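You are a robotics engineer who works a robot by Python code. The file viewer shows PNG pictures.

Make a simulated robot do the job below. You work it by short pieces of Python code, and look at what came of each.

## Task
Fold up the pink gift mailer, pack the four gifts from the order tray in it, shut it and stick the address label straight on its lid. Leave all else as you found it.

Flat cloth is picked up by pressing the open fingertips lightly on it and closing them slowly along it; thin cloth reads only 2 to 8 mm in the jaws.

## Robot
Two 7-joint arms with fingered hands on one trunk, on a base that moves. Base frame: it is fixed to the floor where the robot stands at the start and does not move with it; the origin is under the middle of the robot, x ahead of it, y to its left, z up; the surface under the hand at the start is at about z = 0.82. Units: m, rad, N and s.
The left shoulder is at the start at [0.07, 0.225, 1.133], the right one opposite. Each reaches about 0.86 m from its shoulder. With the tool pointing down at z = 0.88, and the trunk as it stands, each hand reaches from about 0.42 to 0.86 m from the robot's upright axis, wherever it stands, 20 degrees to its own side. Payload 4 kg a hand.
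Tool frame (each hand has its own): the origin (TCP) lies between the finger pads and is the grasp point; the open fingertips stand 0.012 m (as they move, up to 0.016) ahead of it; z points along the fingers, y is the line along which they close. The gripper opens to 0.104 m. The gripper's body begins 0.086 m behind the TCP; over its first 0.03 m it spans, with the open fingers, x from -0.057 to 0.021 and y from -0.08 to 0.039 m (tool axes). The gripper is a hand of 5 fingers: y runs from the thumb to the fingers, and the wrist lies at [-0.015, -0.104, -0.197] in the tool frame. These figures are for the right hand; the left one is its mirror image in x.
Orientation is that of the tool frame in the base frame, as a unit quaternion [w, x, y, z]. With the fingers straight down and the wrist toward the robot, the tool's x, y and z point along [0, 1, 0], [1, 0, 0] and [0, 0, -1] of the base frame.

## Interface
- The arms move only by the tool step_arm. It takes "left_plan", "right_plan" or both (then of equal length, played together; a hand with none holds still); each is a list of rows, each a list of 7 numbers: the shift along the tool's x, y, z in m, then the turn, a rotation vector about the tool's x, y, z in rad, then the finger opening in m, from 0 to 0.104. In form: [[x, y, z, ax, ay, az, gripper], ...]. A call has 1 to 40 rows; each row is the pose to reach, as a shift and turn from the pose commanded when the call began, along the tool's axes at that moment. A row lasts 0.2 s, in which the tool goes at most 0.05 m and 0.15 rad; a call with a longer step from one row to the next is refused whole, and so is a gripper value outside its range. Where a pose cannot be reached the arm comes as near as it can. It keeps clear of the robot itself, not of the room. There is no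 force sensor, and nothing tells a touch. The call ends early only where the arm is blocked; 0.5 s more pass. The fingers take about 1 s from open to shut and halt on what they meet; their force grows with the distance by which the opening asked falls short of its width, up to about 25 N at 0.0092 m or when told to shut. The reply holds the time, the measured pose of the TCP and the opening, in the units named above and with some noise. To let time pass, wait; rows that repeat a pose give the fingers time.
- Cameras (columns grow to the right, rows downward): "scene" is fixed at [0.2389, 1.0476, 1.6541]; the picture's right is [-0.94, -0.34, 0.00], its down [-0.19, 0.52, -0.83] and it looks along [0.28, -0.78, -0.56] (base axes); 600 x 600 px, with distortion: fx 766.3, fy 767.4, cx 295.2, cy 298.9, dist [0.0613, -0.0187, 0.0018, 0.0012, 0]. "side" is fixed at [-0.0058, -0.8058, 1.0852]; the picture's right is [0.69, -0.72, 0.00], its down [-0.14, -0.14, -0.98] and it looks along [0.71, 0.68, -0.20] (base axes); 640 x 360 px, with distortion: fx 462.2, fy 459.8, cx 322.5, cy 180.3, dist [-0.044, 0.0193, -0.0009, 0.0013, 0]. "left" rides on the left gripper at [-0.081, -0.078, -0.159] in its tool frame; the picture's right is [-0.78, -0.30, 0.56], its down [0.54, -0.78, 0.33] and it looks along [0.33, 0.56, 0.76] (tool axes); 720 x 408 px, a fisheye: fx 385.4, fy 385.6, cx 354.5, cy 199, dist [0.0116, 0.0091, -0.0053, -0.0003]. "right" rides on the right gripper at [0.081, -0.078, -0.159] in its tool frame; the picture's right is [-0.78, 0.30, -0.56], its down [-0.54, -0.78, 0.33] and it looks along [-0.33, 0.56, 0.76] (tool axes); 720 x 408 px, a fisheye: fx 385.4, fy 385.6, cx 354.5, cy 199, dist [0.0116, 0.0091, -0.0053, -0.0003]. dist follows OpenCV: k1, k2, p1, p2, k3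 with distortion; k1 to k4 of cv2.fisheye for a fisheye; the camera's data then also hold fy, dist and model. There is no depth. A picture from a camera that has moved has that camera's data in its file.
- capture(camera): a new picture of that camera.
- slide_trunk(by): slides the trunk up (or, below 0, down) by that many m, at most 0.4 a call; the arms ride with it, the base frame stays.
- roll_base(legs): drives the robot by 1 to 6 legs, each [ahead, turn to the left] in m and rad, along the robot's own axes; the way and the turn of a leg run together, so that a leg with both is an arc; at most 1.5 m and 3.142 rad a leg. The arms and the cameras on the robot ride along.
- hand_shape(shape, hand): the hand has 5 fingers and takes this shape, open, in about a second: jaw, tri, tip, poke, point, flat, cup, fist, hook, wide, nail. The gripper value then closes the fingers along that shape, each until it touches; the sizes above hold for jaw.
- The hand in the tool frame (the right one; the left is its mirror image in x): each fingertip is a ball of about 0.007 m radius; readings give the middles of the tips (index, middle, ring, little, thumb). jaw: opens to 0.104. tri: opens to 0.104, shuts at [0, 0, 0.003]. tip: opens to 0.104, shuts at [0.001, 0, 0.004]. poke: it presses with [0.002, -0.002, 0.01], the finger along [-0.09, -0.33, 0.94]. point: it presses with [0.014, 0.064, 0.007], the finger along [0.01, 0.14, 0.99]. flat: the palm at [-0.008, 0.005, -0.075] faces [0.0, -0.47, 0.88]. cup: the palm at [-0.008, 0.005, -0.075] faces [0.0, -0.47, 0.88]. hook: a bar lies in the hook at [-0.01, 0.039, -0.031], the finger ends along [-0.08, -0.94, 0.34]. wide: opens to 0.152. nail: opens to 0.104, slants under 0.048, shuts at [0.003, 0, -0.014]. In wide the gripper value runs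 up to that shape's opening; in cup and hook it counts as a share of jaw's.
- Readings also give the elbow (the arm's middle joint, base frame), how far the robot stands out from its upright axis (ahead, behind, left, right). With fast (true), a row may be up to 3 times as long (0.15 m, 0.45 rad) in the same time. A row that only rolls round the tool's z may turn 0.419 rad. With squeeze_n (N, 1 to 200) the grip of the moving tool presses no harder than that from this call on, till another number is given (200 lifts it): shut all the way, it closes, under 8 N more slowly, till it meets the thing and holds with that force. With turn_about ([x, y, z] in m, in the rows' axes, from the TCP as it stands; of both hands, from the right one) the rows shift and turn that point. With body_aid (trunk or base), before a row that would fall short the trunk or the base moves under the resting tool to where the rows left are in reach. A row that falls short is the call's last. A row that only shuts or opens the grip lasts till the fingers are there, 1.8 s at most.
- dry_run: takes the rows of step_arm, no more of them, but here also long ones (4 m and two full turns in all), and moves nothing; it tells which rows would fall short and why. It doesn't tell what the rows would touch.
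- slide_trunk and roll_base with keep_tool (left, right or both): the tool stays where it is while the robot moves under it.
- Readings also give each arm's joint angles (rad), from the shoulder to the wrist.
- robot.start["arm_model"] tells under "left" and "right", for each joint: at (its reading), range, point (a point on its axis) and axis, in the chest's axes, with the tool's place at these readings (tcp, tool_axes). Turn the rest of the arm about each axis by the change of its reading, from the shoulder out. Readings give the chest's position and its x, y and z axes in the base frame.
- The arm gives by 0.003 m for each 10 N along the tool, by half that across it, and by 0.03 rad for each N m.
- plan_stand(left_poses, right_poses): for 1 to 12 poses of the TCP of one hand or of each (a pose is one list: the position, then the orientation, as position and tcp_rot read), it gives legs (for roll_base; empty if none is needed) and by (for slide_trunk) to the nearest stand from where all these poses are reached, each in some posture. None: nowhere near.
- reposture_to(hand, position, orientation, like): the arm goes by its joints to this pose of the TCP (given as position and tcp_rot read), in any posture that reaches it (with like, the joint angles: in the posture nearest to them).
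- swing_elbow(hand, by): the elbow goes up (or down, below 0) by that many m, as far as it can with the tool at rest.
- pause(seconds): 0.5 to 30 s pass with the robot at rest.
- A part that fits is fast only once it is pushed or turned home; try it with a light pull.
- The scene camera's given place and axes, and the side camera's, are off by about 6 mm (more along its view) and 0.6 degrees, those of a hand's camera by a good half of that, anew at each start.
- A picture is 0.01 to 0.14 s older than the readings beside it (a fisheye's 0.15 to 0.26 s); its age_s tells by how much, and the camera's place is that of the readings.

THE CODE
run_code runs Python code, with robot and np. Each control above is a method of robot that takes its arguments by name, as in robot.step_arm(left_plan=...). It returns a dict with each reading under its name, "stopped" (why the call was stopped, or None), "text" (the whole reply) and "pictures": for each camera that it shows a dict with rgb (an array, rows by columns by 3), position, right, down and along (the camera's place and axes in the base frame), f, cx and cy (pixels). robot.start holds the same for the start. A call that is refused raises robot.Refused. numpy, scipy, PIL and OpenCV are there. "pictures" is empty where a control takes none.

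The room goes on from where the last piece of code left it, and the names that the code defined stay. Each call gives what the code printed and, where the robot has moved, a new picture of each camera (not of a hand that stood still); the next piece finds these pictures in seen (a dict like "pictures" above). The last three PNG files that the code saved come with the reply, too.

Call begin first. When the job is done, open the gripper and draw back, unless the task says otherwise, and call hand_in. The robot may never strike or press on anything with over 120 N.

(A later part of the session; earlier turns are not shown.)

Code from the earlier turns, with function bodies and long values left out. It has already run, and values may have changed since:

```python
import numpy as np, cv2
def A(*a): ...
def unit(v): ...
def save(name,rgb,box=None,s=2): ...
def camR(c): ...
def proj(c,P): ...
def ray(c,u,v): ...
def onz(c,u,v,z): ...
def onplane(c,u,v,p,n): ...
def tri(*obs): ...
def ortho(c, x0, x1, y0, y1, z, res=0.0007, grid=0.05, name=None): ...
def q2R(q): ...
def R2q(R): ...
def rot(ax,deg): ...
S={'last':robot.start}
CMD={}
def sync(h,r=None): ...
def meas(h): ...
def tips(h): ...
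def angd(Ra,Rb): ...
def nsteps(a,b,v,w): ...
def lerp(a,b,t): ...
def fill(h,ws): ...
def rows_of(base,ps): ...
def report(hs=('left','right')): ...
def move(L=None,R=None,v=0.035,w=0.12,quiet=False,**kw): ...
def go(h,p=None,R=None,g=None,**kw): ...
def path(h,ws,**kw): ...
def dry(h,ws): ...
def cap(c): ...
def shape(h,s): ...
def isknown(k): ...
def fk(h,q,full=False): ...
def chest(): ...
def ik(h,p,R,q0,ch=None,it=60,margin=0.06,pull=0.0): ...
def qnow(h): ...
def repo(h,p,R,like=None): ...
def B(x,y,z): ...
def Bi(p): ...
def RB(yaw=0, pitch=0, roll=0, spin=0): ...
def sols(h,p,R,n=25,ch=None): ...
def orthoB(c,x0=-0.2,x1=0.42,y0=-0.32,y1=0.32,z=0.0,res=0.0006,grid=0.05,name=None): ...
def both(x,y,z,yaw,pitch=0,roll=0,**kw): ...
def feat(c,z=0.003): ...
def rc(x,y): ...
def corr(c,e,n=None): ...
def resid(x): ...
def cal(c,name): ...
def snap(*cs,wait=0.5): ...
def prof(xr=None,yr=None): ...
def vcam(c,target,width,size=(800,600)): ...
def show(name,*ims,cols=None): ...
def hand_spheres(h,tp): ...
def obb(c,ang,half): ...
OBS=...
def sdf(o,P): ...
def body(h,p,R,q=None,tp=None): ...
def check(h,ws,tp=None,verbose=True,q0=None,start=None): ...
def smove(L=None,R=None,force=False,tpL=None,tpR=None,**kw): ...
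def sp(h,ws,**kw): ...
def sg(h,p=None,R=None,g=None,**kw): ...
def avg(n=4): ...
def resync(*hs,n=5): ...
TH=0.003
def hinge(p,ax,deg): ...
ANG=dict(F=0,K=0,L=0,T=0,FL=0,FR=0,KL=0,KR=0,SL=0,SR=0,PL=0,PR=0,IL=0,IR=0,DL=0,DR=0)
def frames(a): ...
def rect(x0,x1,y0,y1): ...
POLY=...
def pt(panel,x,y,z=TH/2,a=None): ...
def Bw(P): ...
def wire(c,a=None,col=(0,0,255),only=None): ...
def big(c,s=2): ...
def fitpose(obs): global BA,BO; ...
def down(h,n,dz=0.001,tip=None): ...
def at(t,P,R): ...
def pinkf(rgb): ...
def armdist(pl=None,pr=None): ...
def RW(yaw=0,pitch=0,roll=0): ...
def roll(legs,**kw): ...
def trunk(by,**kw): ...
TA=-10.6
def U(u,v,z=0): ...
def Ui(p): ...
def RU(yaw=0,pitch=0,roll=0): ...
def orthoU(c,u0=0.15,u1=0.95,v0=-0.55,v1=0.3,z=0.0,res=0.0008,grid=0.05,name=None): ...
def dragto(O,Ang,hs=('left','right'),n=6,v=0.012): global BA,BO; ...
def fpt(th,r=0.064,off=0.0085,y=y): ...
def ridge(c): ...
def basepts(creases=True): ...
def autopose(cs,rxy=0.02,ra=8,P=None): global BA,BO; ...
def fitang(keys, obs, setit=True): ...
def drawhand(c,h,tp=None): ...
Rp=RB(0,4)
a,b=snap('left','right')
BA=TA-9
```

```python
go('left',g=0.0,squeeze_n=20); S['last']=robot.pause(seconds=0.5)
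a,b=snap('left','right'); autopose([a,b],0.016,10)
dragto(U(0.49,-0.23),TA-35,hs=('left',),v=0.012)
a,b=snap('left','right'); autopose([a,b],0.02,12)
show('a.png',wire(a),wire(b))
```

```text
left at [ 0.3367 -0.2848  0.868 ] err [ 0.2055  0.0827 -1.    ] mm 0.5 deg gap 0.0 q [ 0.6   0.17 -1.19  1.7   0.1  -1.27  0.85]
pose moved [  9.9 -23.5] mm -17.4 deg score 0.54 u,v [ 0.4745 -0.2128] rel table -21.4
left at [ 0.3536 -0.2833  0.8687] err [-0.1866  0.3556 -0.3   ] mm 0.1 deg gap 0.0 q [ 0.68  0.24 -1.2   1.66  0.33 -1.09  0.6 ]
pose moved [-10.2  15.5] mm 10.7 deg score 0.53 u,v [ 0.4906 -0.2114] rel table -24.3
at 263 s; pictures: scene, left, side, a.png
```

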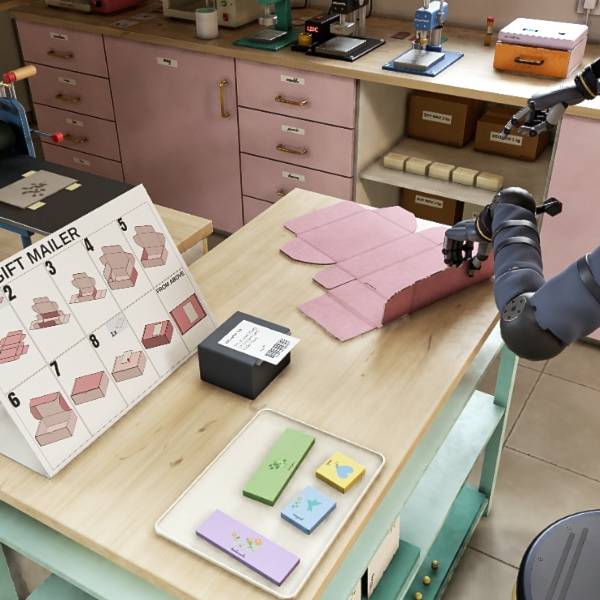

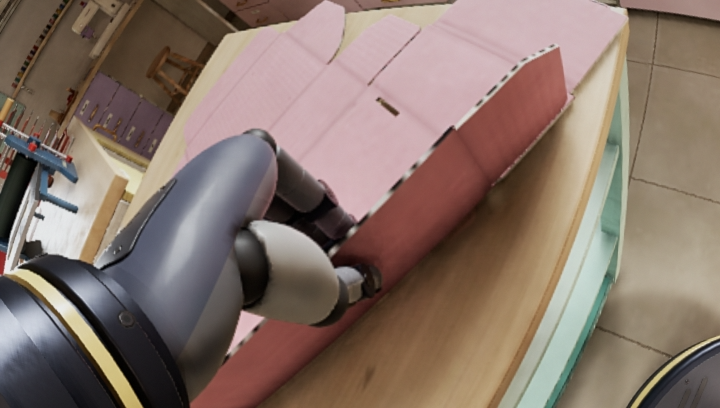

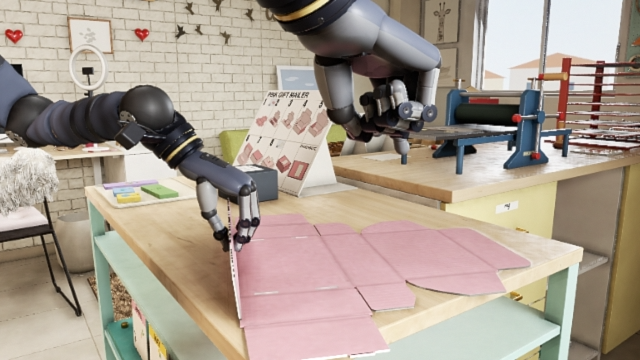

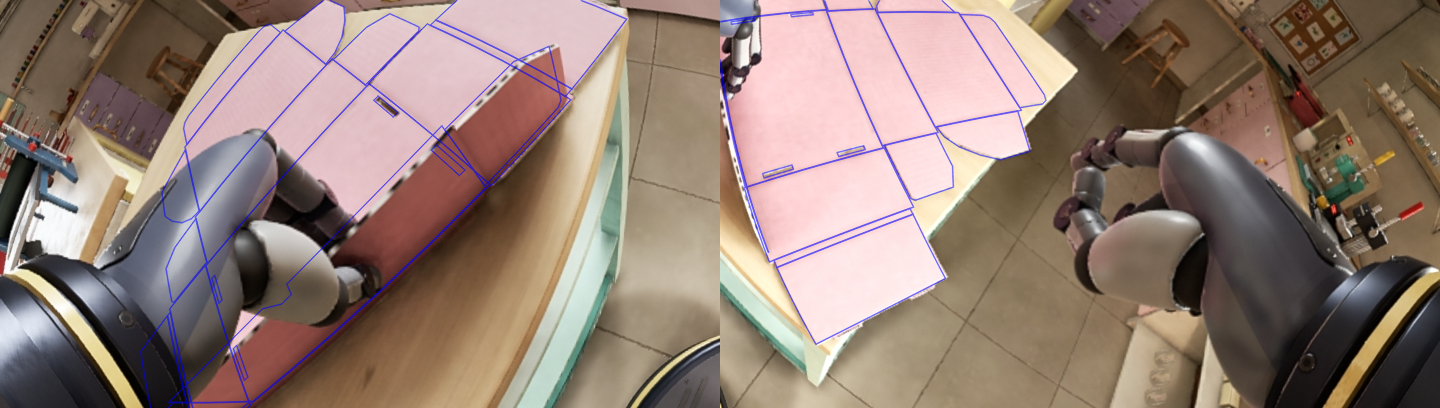

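```python
dragto(U(0.505,-0.275),TA-58,hs=('left',),v=0.012)
a,b=snap('left','right'); autopose([a,b],0.02,10)
orthoU(dict(b,rgb=wire(b)),0.15,0.95,-0.75,0.05,0,0.001,name='a.png')
```

```text
left at [ 0.3784 -0.301   0.8683] err [-0.9435  0.4847 -0.7   ] mm 0.2 deg gap 0.0 q [ 0.91  0.24 -1.31  1.37  1.1  -0.82 -0.26]
pose moved [ 0. -2.] mm 0.8 deg score 0.63 u,v [ 0.5033 -0.2761] rel table -57.2
at 267 s; pictures: scene, left, side, a.png
```

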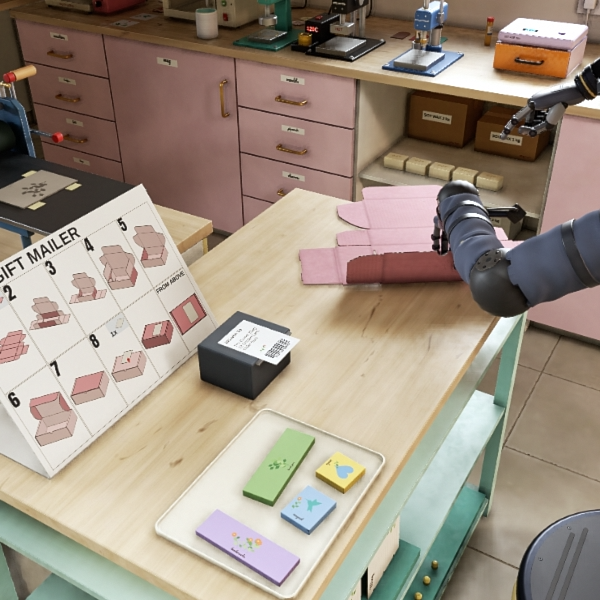

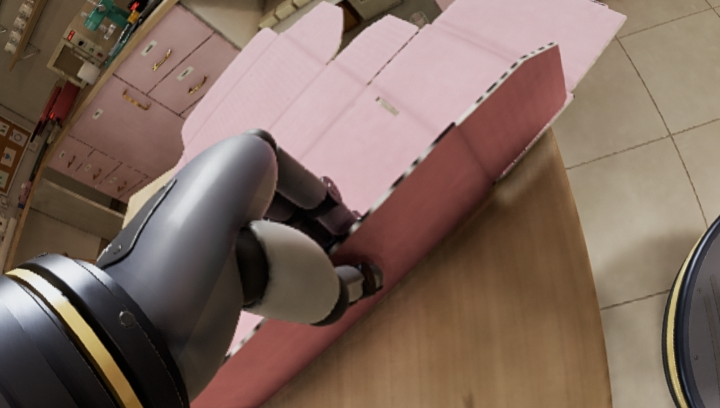

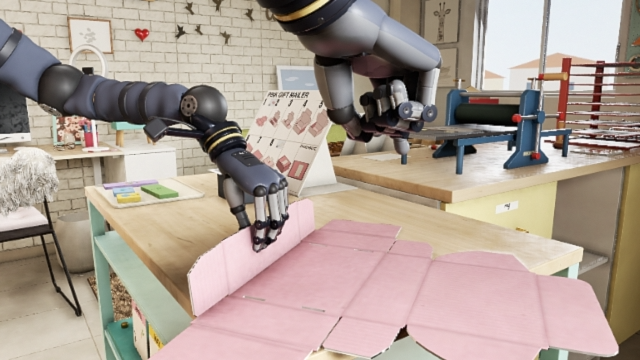

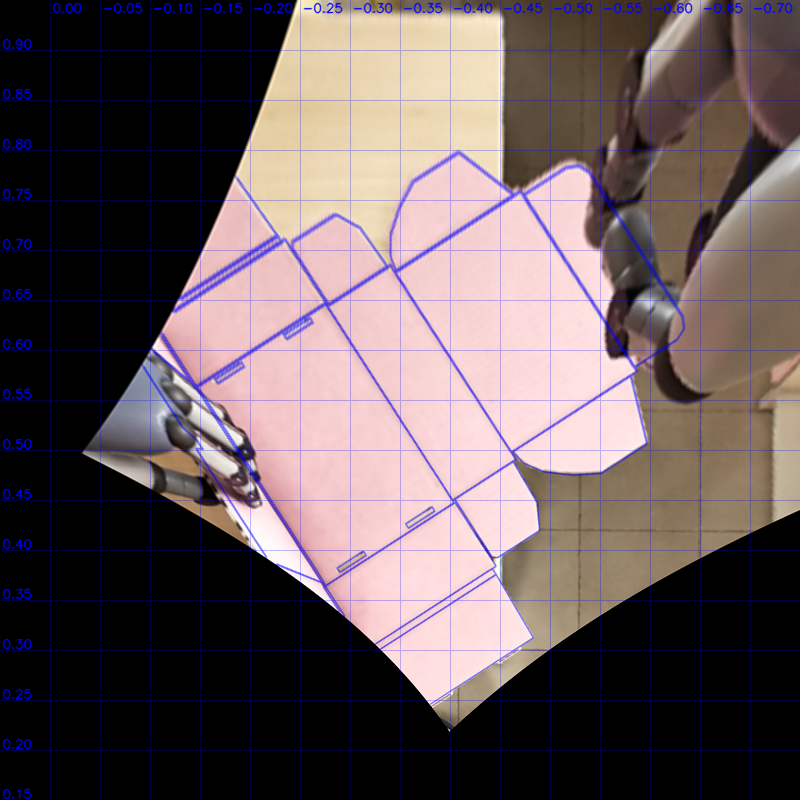

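```python
OBS['table']=(U(0.627,0.07,-0.2),rot('z',TA),A(0.308,0.522,0.2))
dragto(U(0.503,-0.301),BA,hs=('left',),v=0.01)
lib6=r'''
def finger_spheres(h,shp,tp):
    m=A(1 if h=='right' else -1,1,1); tp=A(tp)*m; L=[]
    kn=[A(.01,.033,-.078),A(-.01,.033,-.078),A(-.028,.029,-.078),A(-.044,.022,-.08)]
    for i in range(4):
        t=tp[i]; k=kn[i]; d=np.linalg.norm(t-k)
        if t[2]<-0.04 and t[1]<0.01:
            pip=k+A(0,-.005,.044)*(0.85 if i==3 else 1); dip=pip+A(0,-.024,0)
        else:
            Lf=(.085,.089,.087,.074)[i]; bow=np.sqrt(max(Lf**2-d*d,0))/2; e=(t-k)/d; n=A(0,e[2],-e[1])
            pip=k+(t-k)*.5+n*bow*.8; dip=k+(t-k)*.79+n*bow*.55
        L+=[((k+pip)/2,.009,'f%da'%i),(pip,.009,'f%dpip'%i),((pip+dip)/2,.008,'f%db'%i),(dip,.008,'f%ddip'%i)]
    t=tp[4]
    if shp=='point': mp,ip=A(.012,-.015,-.05),A(.016,.008,-.03)
    elif shp=='nail' and t[2]<-.008: ip=t+A(0,-.023,-.007); mp=A(0,-.046+(t[1]+.031)*.5,-.052)
    else:
        s=(t[1]+.059)/.051; ip=t+A(0,.008-.022*s,-.023+.004*s); mp=A(0,-.042+.008*s,-.049)
    b=A(.004,-.03,-.078)
    L+=[(ip,.009,'thip'),((ip+t)/2,.0075,'thb'),(mp,.011,'thmp'),((ip+mp)/2,.009,'tha'),((mp+b)/2,.016,'thenar')]
    return [(p*m,r,n) for p,r,n in L]
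def spheres(h,shp=None,tp=None):
    shp=shp or S['last'][h+'_shape']; tp=S['last'][h+'_fingertips'] if tp is None else tp
    m=A(1 if h=='right' else -1,1,1)
    L=[s for s in hand_spheres(h,tp) if s[2] not in('thumb1','palm','cuff')]
    L+=[(A(x,y,z)*m,r,'palm') for x in (.004,-.016,-.036) for y,z,r in ((.012,-.088,.018),(-.012,-.103,.02),(-.034,-.118,.021))]
    L+=[(A(-.015,-.062,-.141)*m,.038,'cuff'),(A(-.015,-.08,-.165)*m,.04,'cuff'),(A(.045,-.085,-.168)*m,.01,'cam')]
    return L+finger_spheres(h,shp,tp)
def polyd(pl,Q):
    pl=A(pl); a=pl; b=np.roll(pl,-1,0); e=b-a; w=Q[:,None,:2]-a
    t=np.clip((w*e).sum(-1)/(e*e).sum(-1),0,1); d=np.linalg.norm(w-t[...,None]*e,axis=-1).min(1)
    c=((a[:,1]>Q[:,None,1])!=(b[:,1]>Q[:,None,1]))&(Q[:,None,0]<a[:,0]+(Q[:,None,1]-a[:,1])*e[:,0]/np.where(e[:,1]==0,1e-9,e[:,1]))
    d[c.sum(1)%2==1]=0
    return np.hypot(d,Q[:,2]-TH/2)-TH/2
def clear(h,p,R,a=None,shp=None,tp=None,lim=0.008,skip=(),ret=False):
    L=spheres(h,shp,tp); W=p+np.array([l[0] for l in L])@R.T; P=Bi(W); r=np.array([l[1] for l in L]); T=frames({**ANG,**(a or {})}); out=[]
    keep=np.array([l[2] not in skip for l in L])
    for k,pl in POLY.items():
        d=polyd(pl,(P-T[k][:3,3])@T[k][:3,:3])-r; d[~keep]=9; i=d.argmin()
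        if d[i]<lim: out.append((round(d[i]*1000,1),k,L[i][2]))
    for k,o in OBS.items():
        d=sdf(o,W)-r; d[~keep]=9; i=d.argmin()
        if d[i]<lim: out.append((round(d[i]*1000,1),k,L[i][2]))
    return sorted((float(a),b,c) for a,b,c in out)
def surf(panel,x,y,a,side=-1,gap=0.0):
    return Bw(pt(panel,x,y,TH/2+side*(TH/2+0.007+gap),{**ANG,**a}))
'''
exec(lib6); open('lib6.py','w').write(lib6)
IDX=A(0.0136,0.0664,-0.0016)
def kpose(th,gap=0,r=0.088,y=-0.075):
    yaw=np.interp(th,[0,45,90,130],[115,125,122,112]); pit=np.interp(th,[0,20,45,90,130],[76,68,55,35,30])
    return at(IDX,surf('K',0.0765+r,y,dict(K=th),gap=gap),RB(yaw,pit))
TPJ_L=[[-0.0054,0.0583,0.0032],[0.0111,0.0588,0.0041],[0.0284,0.0597,-0.0005],[0.0426,0.0568,-0.0193],[0.0006,-0.058,0.0022]]
hold=(B(-0.076,-0.075,0.013),RB(0,0))
for th in (0,10,20,35,50,70,90,110,125):
    print(th,clear('right',*kpose(th),a=dict(K=th),skip=('tip0',)),'| L',clear('left',*hold,a=dict(K=th),tp=TPJ_L,skip=('tip0','tip1','tip2','tip4'),lim=0.015))
c,C=chest(); print(Ui(c))
for dz,du,dv in ((-0.2,0,0),(-0.15,0.06,-0.1),(-0.2,0.03,-0.15),(-0.1,0.05,-0.2)):
    ch=(c+rot('z',TA)@A(du,dv,dz),C); q=A(0.5,0.8,-0.8,1.5,0.5,-0.5,0.5); o=[]
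    for th in (0,45,90,125):
        q,e,pts=ik('right',*kpose(th),q,ch,pull=0.2); o.append((round(e,4),q.round(1).tolist()))
    ql,e,pts=ik('left',*hold,qnow('left'),ch,pull=0.2)
    print(dz,du,dv,o,'L',round(e,4),ql.round(1),Ui(pts[3]))
```

```text
left at [ 0.3738 -0.326   0.8678] err [-0.6245 -0.0858 -1.2   ] mm 0.1 deg gap 0.0 q [ 0.92  0.17 -1.31  1.31  1.09 -0.82 -0.25]
0 [(1.7, 'L', 'f0dip'), (2.0, 'DR', 'f0pip')] | L [(10.9, 'F', 'palm'), (14.8, 'table', 'thb')]
10 [(1.9, 'L', 'f0dip'), (2.6, 'DR', 'f0pip')] | L [(10.9, 'F', 'palm'), (14.8, 'table', 'thb')]
20 [(2.2, 'L', 'f0dip'), (3.7, 'DR', 'f0pip')] | L [(10.9, 'F', 'palm'), (14.8, 'table', 'thb')]
35 [(2.7, 'L', 'f0dip'), (5.2, 'DR', 'f0pip')] | L [(10.9, 'F', 'palm'), (14.8, 'table', 'thb')]
50 [(3.6, 'L', 'f0dip'), (7.9, 'DR', 'f0pip')] | L [(10.9, 'F', 'palm'), (14.8, 'table', 'thb')]
70 [(4.8, 'L', 'f0dip')] | L [(10.9, 'F', 'palm'), (14.8, 'table', 'thb')]
90 [(6.7, 'L', 'f0dip')] | L [(10.9, 'F', 'palm'), (14.8, 'table', 'thb')]
110 [] | L [(10.9, 'F', 'palm'), (14.8, 'table', 'thb')]
125 [] | L [(10.9, 'F', 'palm'), (14.8, 'table', 'thb')]
[-0.0899 -0.1274  0.4606]
-0.2 0 0 [(np.float64(0.0383), [0.8, 0.7, -1.2, 0.3, 0.4, 1.7, 1.0]), (np.float64(0.0001), [1.0, 0.8, -1.2, 0.4, -0.1, 1.6, 1.2]), (np.float64(0.0), [1.1, 1.2, -1.2, 1.3, -0.4, 1.0, 1.6]), (np.float64(0.0), [1.0, 1.4, -1.2, 1.7, -0.6, 0.6, 1.8])] L 0.0 [ 1.2  0.1 -1.3  1.6  0.9 -1.2  0.5] [0.2937 0.1168 0.1508]
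-0.15 0.06 -0.1 [(np.float64(0.0002), [0.6, 0.6, -1.1, 0.4, 0.3, 1.6, 0.8]), (np.float64(0.0), [0.7, 1.0, -1.1, 1.1, -0.0, 1.2, 1.1]), (np.float64(0.0), [0.9, 1.3, -1.2, 1.7, -0.4, 0.7, 1.5]), (np.float64(0.0001), [1.0, 1.3, -1.4, 2.0, -0.7, 0.2, 1.9])] L 0.0 [ 1.   0.4 -1.3  2.   0.8 -1.2  0.5] [0.305  0.1189 0.1509]
-0.2 0.03 -0.15 [(np.float64(0.0), [0.7, 0.7, -1.1, 0.8, 0.3, 1.3, 0.7]), (np.float64(0.0), [0.8, 1.0, -1.2, 1.3, -0.0, 1.0, 1.2]), (np.float64(0.0), [1.2, 1.2, -1.4, 1.8, -0.5, 0.6, 1.8]), (np.float64(0.0002), [1.7, 1.2, -2.0, 2.1, -0.8, 0.1, 2.1])] L 0.0 [ 1.1  0.6 -1.2  2.   1.  -1.2  0.4] [0.2744 0.1103 0.1422]
-0.1 0.05 -0.2 [(np.float64(0.0041), [0.7, 0.3, -1.1, 0.1, 0.2, 1.7, 0.7]), (np.float64(0.0), [0.7, 0.8, -1.1, 1.2, -0.1, 1.0, 1.0]), (np.float64(0.0), [1.0, 1.1, -1.4, 1.7, -0.4, 0.4, 1.5]), (np.float64(0.0), [1.1, 1.0, -1.7, 2.0, -0.2, -0.1, 1.4])] L 0.0 [ 0.8  0.7 -1.2  2.1  0.9 -1.   0.2] [0.2281 0.1009 0.1891]
at 270 s; pictures: scene, left, side
```

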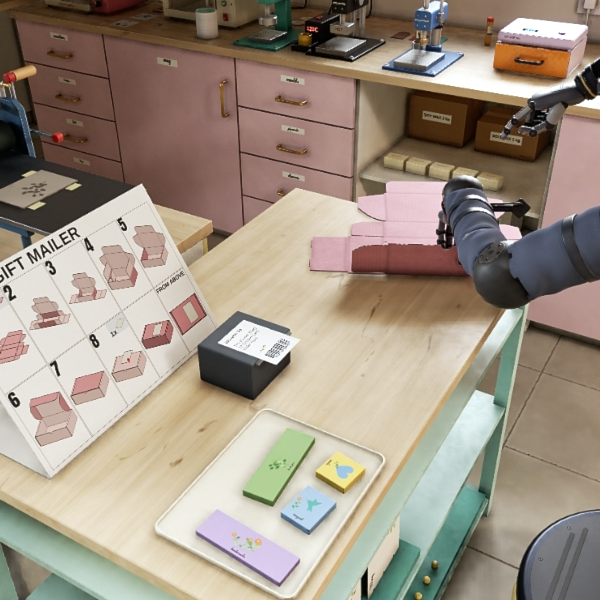

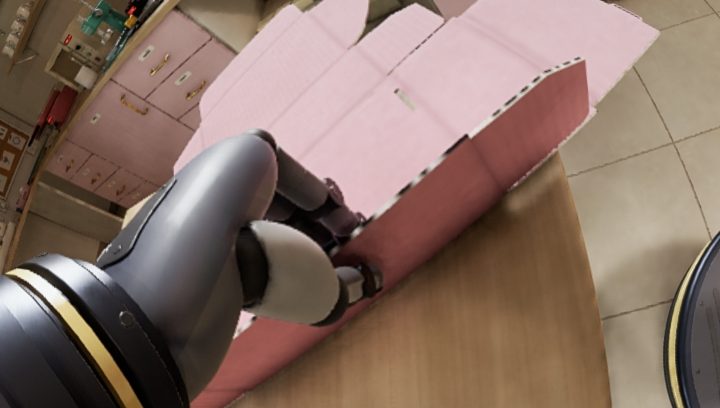

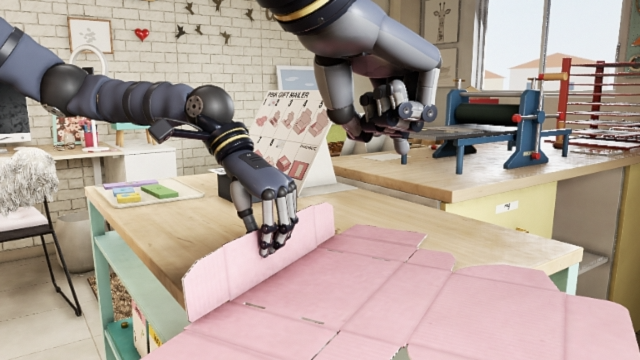

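```python
go('left',g=0.06,squeeze_n=200); S['last']=robot.pause(seconds=0.5)
sp('left',[(CMD['left'][0]+A(0,0,0.08),),(U(0.40,-0.10,0.22),RU(-45,10),0.104)])
def goto(u,v,hd=0,back=False):
    x,y,h=S['last']['robot x, y, heading']; t=U(u,v); d=t[:2]-A(x,y); L=float(np.linalg.norm(d)); b=np.arctan2(d[1],d[0])
    if back: b+=np.pi; L=-L
    w=lambda a:float((a+np.pi)%(2*np.pi)-np.pi)
    roll([[0,w(b-h)],[L,0],[0,w(np.radians(TA+hd)-b)]]); print(Ui(chest()[0]))
goto(-0.05,-0.28)
a,b=snap('left','right'); autopose([a,b],0.02,12); show('a.png',wire(a),wire(b))
```

```text
left at [ 0.374  -0.3257  0.8676] err [-0.4245  0.2142 -1.4   ] mm 0.3 deg gap 0.0585 q [ 0.92  0.17 -1.31  1.31  1.09 -0.82 -0.25]
left at [ 0.3743 -0.17    1.0444] err [-0.479   1.8741  3.4   ] mm 0.3 deg gap 0.0974 q [ 0.96  0.68 -1.07  2.12  0.82 -1.15  0.51]
None [-0.1001, -0.267, -0.198] {}
[-0.0513 -0.282   0.4592]
pose moved [  1.9 -10.1] mm -6.3 deg score 0.72 u,v [ 0.4956 -0.3081] rel table -63.5
at 284 s; pictures: scene, right, left, side, a.png
```

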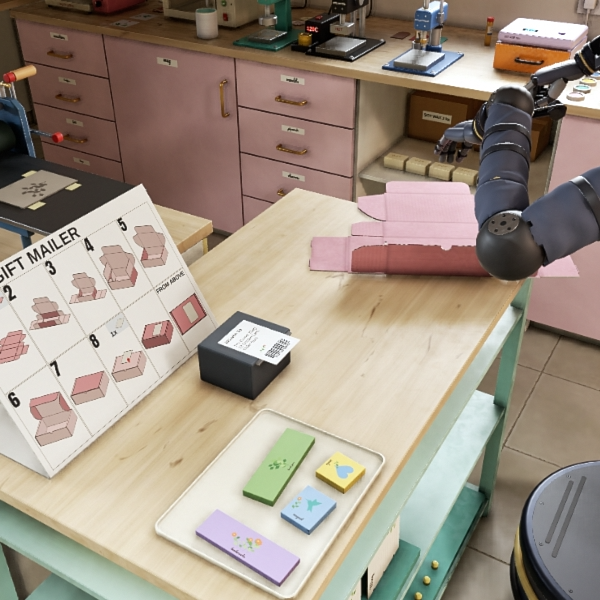

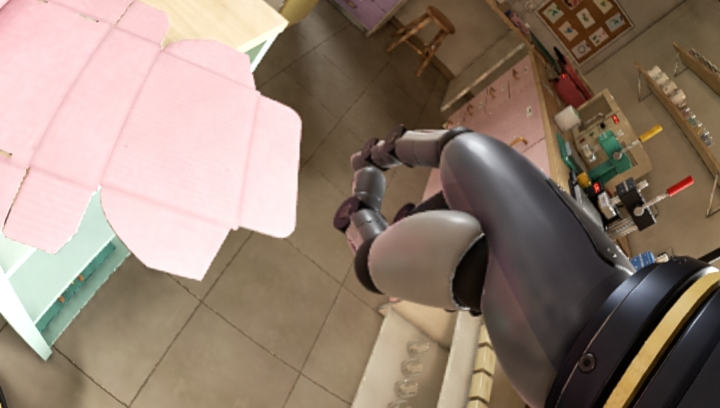

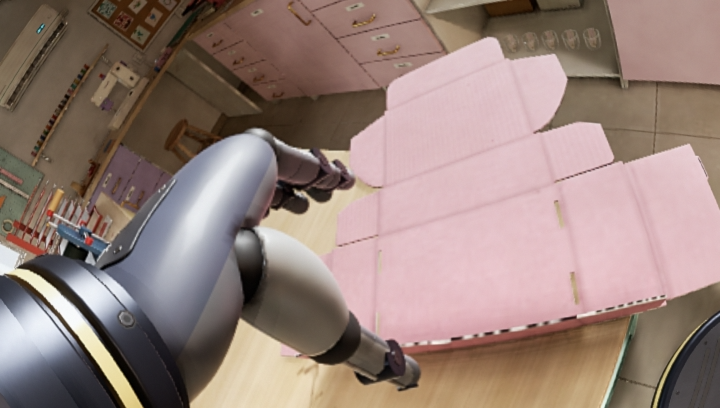

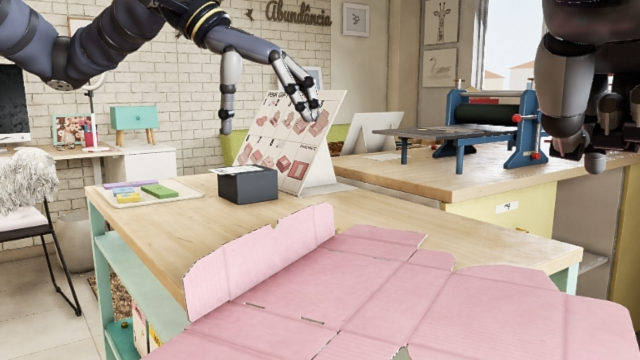

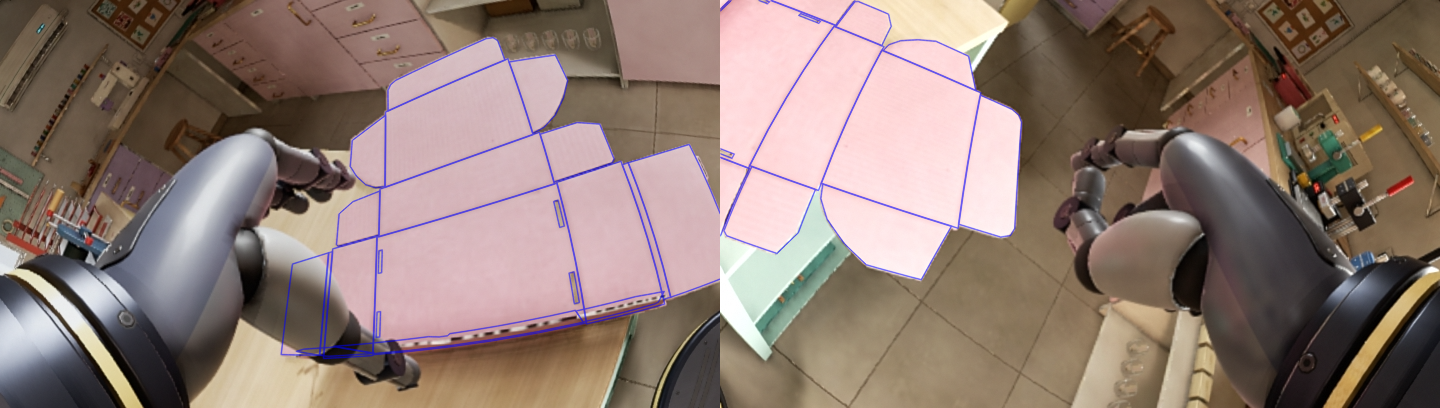

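```python
def pclear(h,ws,a=None,skip=(),lim=0.004,start=None,**kw):
    cur=start or CMD[h]; old=CMD[h]; CMD[h]=cur; W=fill(h,ws); CMD[h]=old; worst={}
    for i,w in enumerate(W):
        k=nsteps(cur,w,0.01,0.08)
        for j in range(k):
            p=lerp(cur,w,(j+1)/k)
            for d,pn,sn in clear(h,p[0],p[1],a,lim=lim,skip=skip,**kw):
                if (pn,sn) not in worst or d<worst[(pn,sn)][0]: worst[(pn,sn)]=(d,i)
        cur=w
    if worst: print(h,'near:',sorted(worst.items(),key=lambda x:x[1][0])[:8])
    return min([x[0] for x in worst.values()],default=9)
Rh=RB(0,-2)
sp('left',[(B(-0.076,-0.072,0.13),Rh)]); resync('left',n=1)
ws=[(B(-0.076,-0.072,0.03),Rh)]; pclear('left',ws); sp('left',ws,v=0.02)
Rk=kpose(0)[1]
sp('right',[at(IDX,U(0.36,-0.70,0.14),RU(45,45))])
trunk(-0.19,keep_tool='both'); report()
ws=[at(IDX,U(0.35,-0.69,0.06),Rk),at(IDX,U(0.36,-0.68,-0.05),Rk),kpose(0,gap=0.04)]
pclear('right',ws); check('right',ws); print(dry('right',ws+[kpose(t) for t in (0,20,45,70,90,125)]))
```

```text
left at [ 0.3419 -0.3423  0.951 ] err [ 1.548  -1.6402  0.    ] mm 0.1 deg gap 0.0974 q [ 0.93  0.59 -1.23  1.96  0.97 -1.12  0.17]
left at [ 0.3415 -0.3418  0.9512] err [ 1.148  -1.1402  0.2   ] mm 0.2 deg gap 0.0974 q [ 0.93  0.59 -1.23  1.97  0.97 -1.12  0.17]
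left at [ 0.3391 -0.3398  0.8521] err [-1.252   0.8598  1.1   ] mm 0.5 deg gap 0.0974 q [ 0.78  0.57 -1.3   1.8   0.84 -0.92  0.07]
right at [ 0.1921 -0.7905  0.9125] err [-2.8672  0.8859 -0.4167] mm 0.2 deg gap 0.0 q [ 0.24  1.48 -1.23  1.33  0.55  1.19  0.56]
None [-0.1008, -0.2682, 1.0903] {}
left at [ 0.3398 -0.3388  0.8517] err [-0.552   1.8598  0.7   ] mm 0.5 deg gap 0.0974 q [ 1.09  0.6  -1.15  2.06  1.13 -1.27  0.23]
right at [ 0.194  -0.7909  0.9132] err [-0.9672  0.4859  0.2833] mm 0.1 deg gap 0.0 q [ 0.31  1.96 -1.13  1.72  0.64  1.14  0.75]
right check: ikerr 0.0002 (first None) jointmargin 0.20 qend [ 0.57  0.72 -1.27  0.9   0.54  1.33  0.51] {} 
every row is in reach
right fingertips at the last pose, as now bent (base frame): [[0.363, -0.446, 0.897], [0.309, -0.521, 0.911], [0.314, -0.537, 0.914], [0.32, -0.547, 0.918], [0.329, -0.469, 0.904]]
at 295 s; pictures: scene, right, left, side
```

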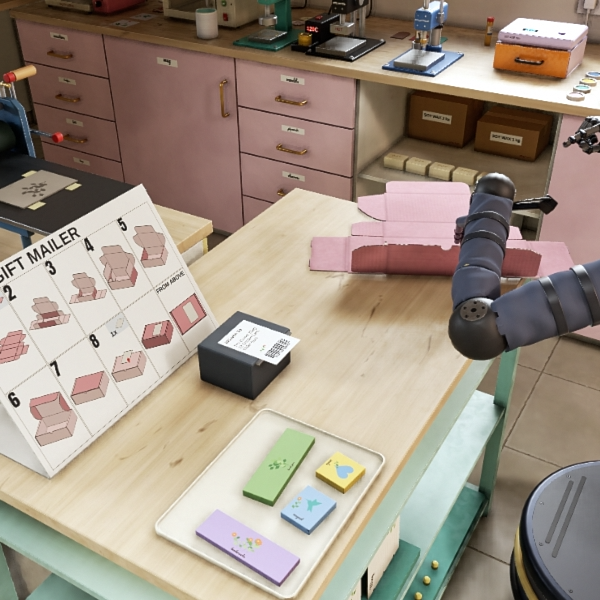

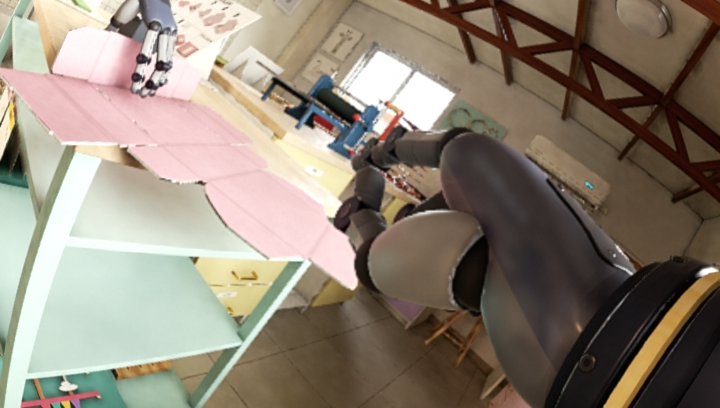

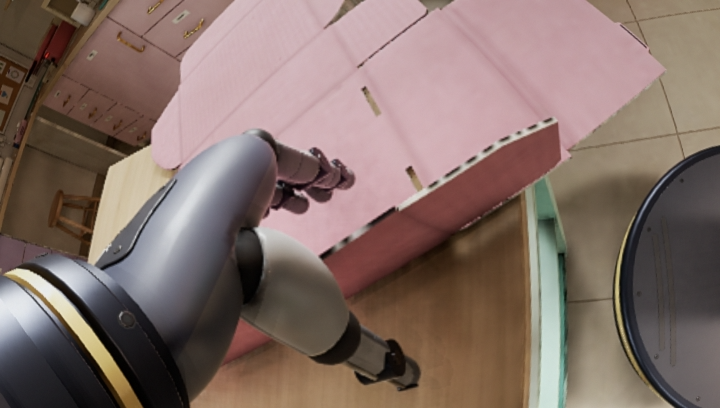

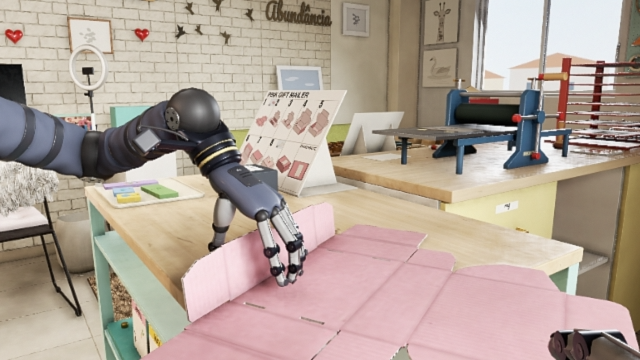

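```python
sg('left',B(-0.076,-0.072,0.0085),v=0.006); print(Bi(tips('left')))
sp('right',ws,v=0.025)
sp('right',[kpose(0,gap=0.008)]+[kpose(t) for t in range(0,46,5)],v=0.008,w=0.06)
a,b,d=snap('left','right','side'); report(); print(Bi(tips('left'))[:2]); ANG['K']=45
show('a.png',wire(a),wire(b))
```

```text
left at [ 0.3396 -0.34    0.8348] err [-0.752   0.6598  5.3   ] mm 1.2 deg gap 0.0967 q [ 1.05  0.6  -1.16  2.05  1.09 -1.23  0.22]
[[-0.0204 -0.0787  0.0094]
 [-0.0173 -0.0624  0.0097]
 [-0.0174 -0.0445  0.0121]
 [-0.0193 -0.0299  0.032 ]
 [-0.1357 -0.0723  0.0131]]
right at [ 0.4008 -0.5925  0.71  ] err [-0.5994  0.0347  0.8147] mm 0.2 deg gap 0.0 q [ 0.56  0.71 -1.25  0.89  0.52  1.32  0.51]
right at [ 0.3831 -0.5906  0.8229] err [-2.3091  0.2691 -0.5056] mm 0.2 deg gap 0.096 q [ 0.88  1.15 -1.4   1.53  0.28  0.82  0.86]
left at [ 0.3406 -0.3417  0.8374] err [ 0.248  -1.0402  7.9   ] mm 2.0 deg gap 0.0975 q [ 1.05  0.61 -1.16  2.06  1.09 -1.22  0.22]
right at [ 0.3833 -0.5907  0.8226] err [-2.1091  0.1691 -0.8056] mm 0.2 deg gap 0.0 q [ 0.88  1.15 -1.4   1.53  0.28  0.82  0.86]
[[-0.0185 -0.0781  0.0129]
 [-0.0158 -0.0618  0.0129]]
at 309 s; pictures: scene, right, left, side, a.png
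```

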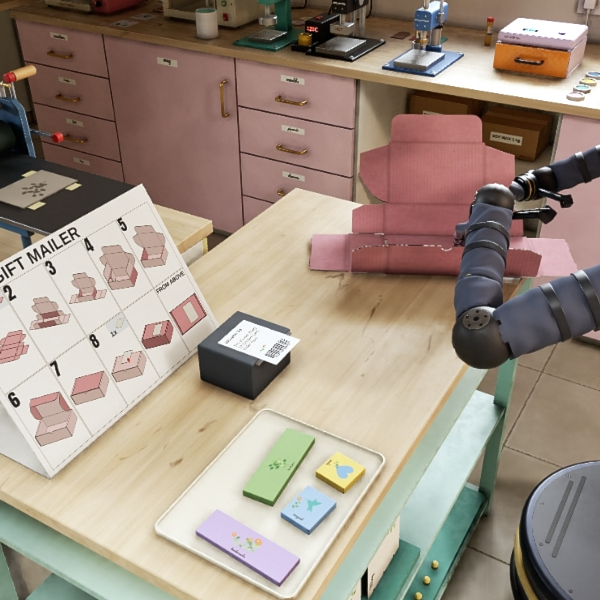

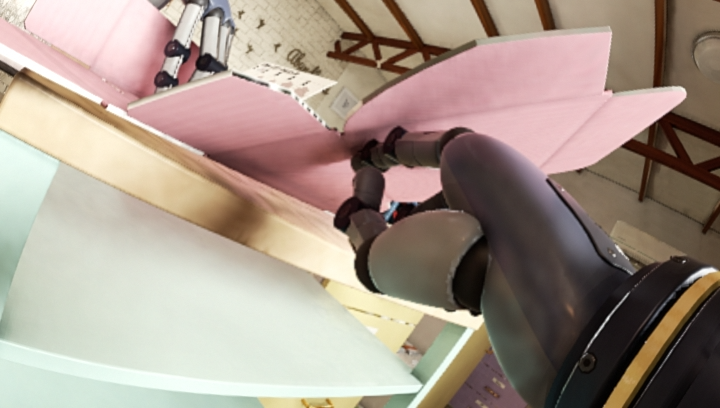

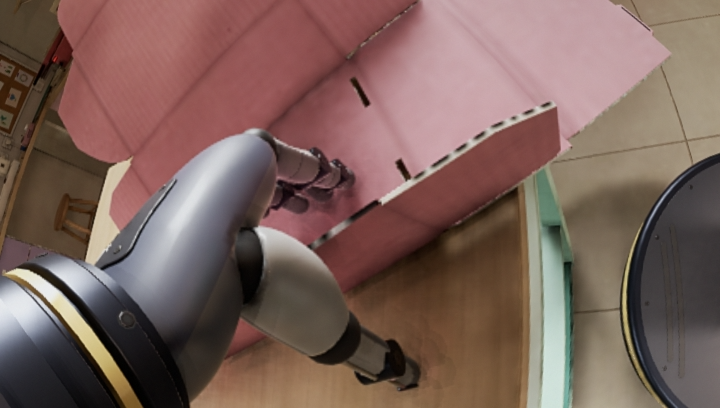

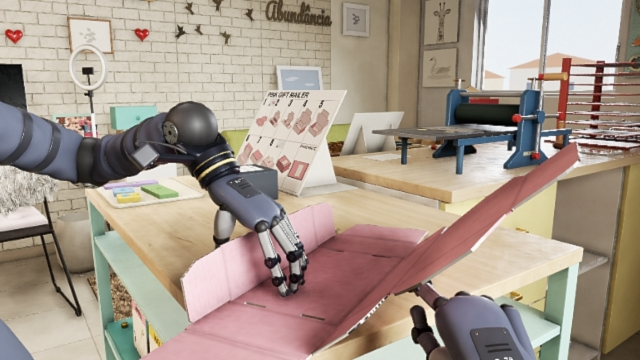

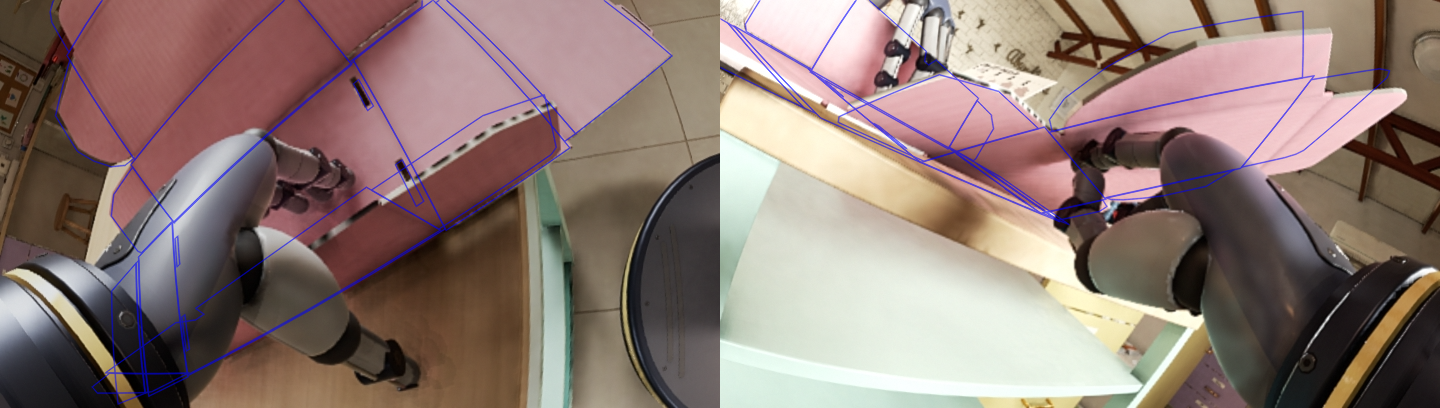

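```python
sp('right',[kpose(t) for t in range(50,96,5)],v=0.008,w=0.06)
a,b,d=snap('left','right','side'); report(); print(Bi(tips('left'))[:2]); ANG['K']=95; ANG['F']=80
autopose([a],0.008,4)
show('a.png',wire(a),wire(b))
```

```text
right at [ 0.3504 -0.5365  0.8738] err [-2.0389  0.9403  1.7045] mm 0.4 deg gap 0.0 q [ 1.44  1.31 -1.8   2.02 -0.32  0.24  1.62]
left at [ 0.3395 -0.3396  0.8353] err [-0.852   1.0598  5.8   ] mm 1.4 deg gap 0.0975 q [ 1.05  0.61 -1.16  2.06  1.09 -1.22  0.22]
right at [ 0.3503 -0.5364  0.8739] err [-2.1389  1.0403  1.8045] mm 0.3 deg gap 0.0 q [ 1.44  1.31 -1.79  2.02 -0.32  0.24  1.61]
[[-0.0208 -0.0788  0.0102]
 [-0.0181 -0.0625  0.0102]]
pose moved [-2.2  0.2] mm 0.2 deg score 0.18 u,v [ 0.4947 -0.3061] rel table -63.3
at 317 s; pictures: scene, right, side, a.png
```

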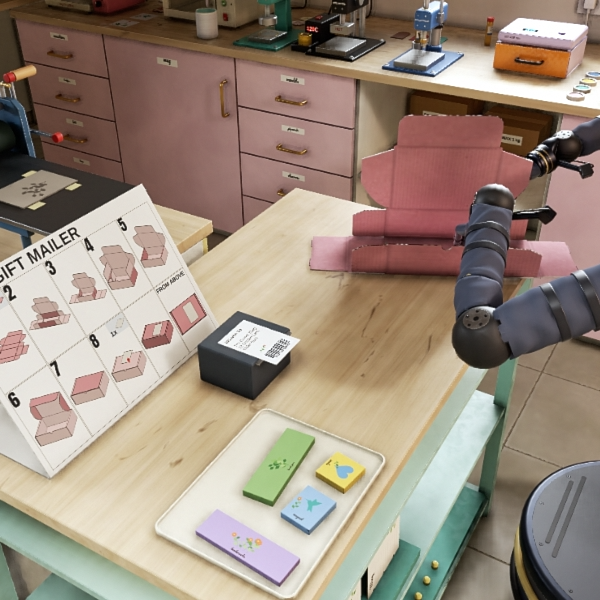

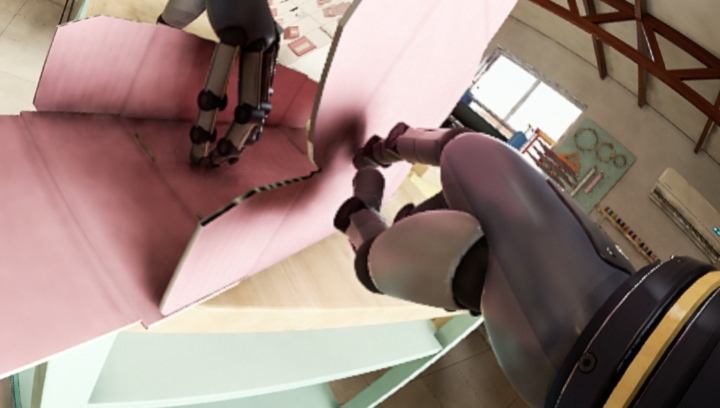

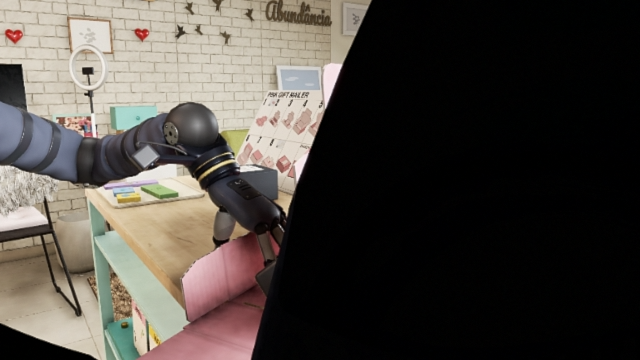

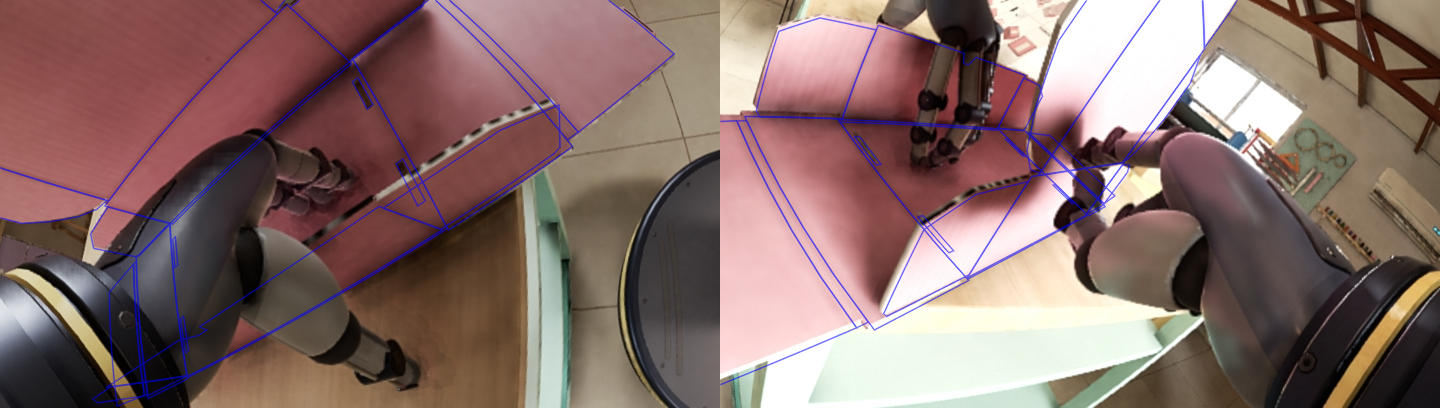

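```python
ANG['F']=85
sp('right',[kpose(t,r=0.084) for t in (100,105,110,115,120,124)],v=0.008,w=0.06)
a1,b1=snap('left','right')
sp('right',[kpose(t,gap=0.003,r=0.084) for t in (118,110,100,90,80)]+[kpose(75,gap=0.01)],v=0.008,w=0.06)
a,b=snap('left','right'); report(); autopose([a],0.008,4)
show('a.png',wire(a1,dict(K=124)),wire(b1,dict(K=124)),wire(a,dict(K=88)),wire(b,dict(K=88)),cols=2)
```

```text
right at [ 0.3308 -0.4939  0.8625] err [-2.5613  0.1737  0.9326] mm 0.4 deg gap 0.0959 q [ 1.78  1.22 -2.23  2.23 -0.37 -0.15  1.76]
right at [ 0.3669 -0.5697  0.8577] err [-1.9442  1.0593  0.3244] mm 0.1 deg gap 0.0 q [ 1.12  1.28 -1.52  1.81 -0.01  0.49  1.22]
left at [ 0.3397 -0.3401  0.8349] err [-0.652   0.5598  5.4   ] mm 1.3 deg gap 0.0977 q [ 1.05  0.61 -1.16  2.06  1.09 -1.22  0.22]
right at [ 0.3668 -0.5696  0.8578] err [-2.0442  1.1593  0.4244] mm 0.2 deg gap 0.0 q [ 1.12  1.28 -1.52  1.82 -0.01  0.49  1.22]
pose moved [ 0.7 -0.1] mm 0.1 deg score 0.20 u,v [ 0.4949 -0.3067] rel table -63.3
at 327 s; pictures: scene, right, side, a.png
```

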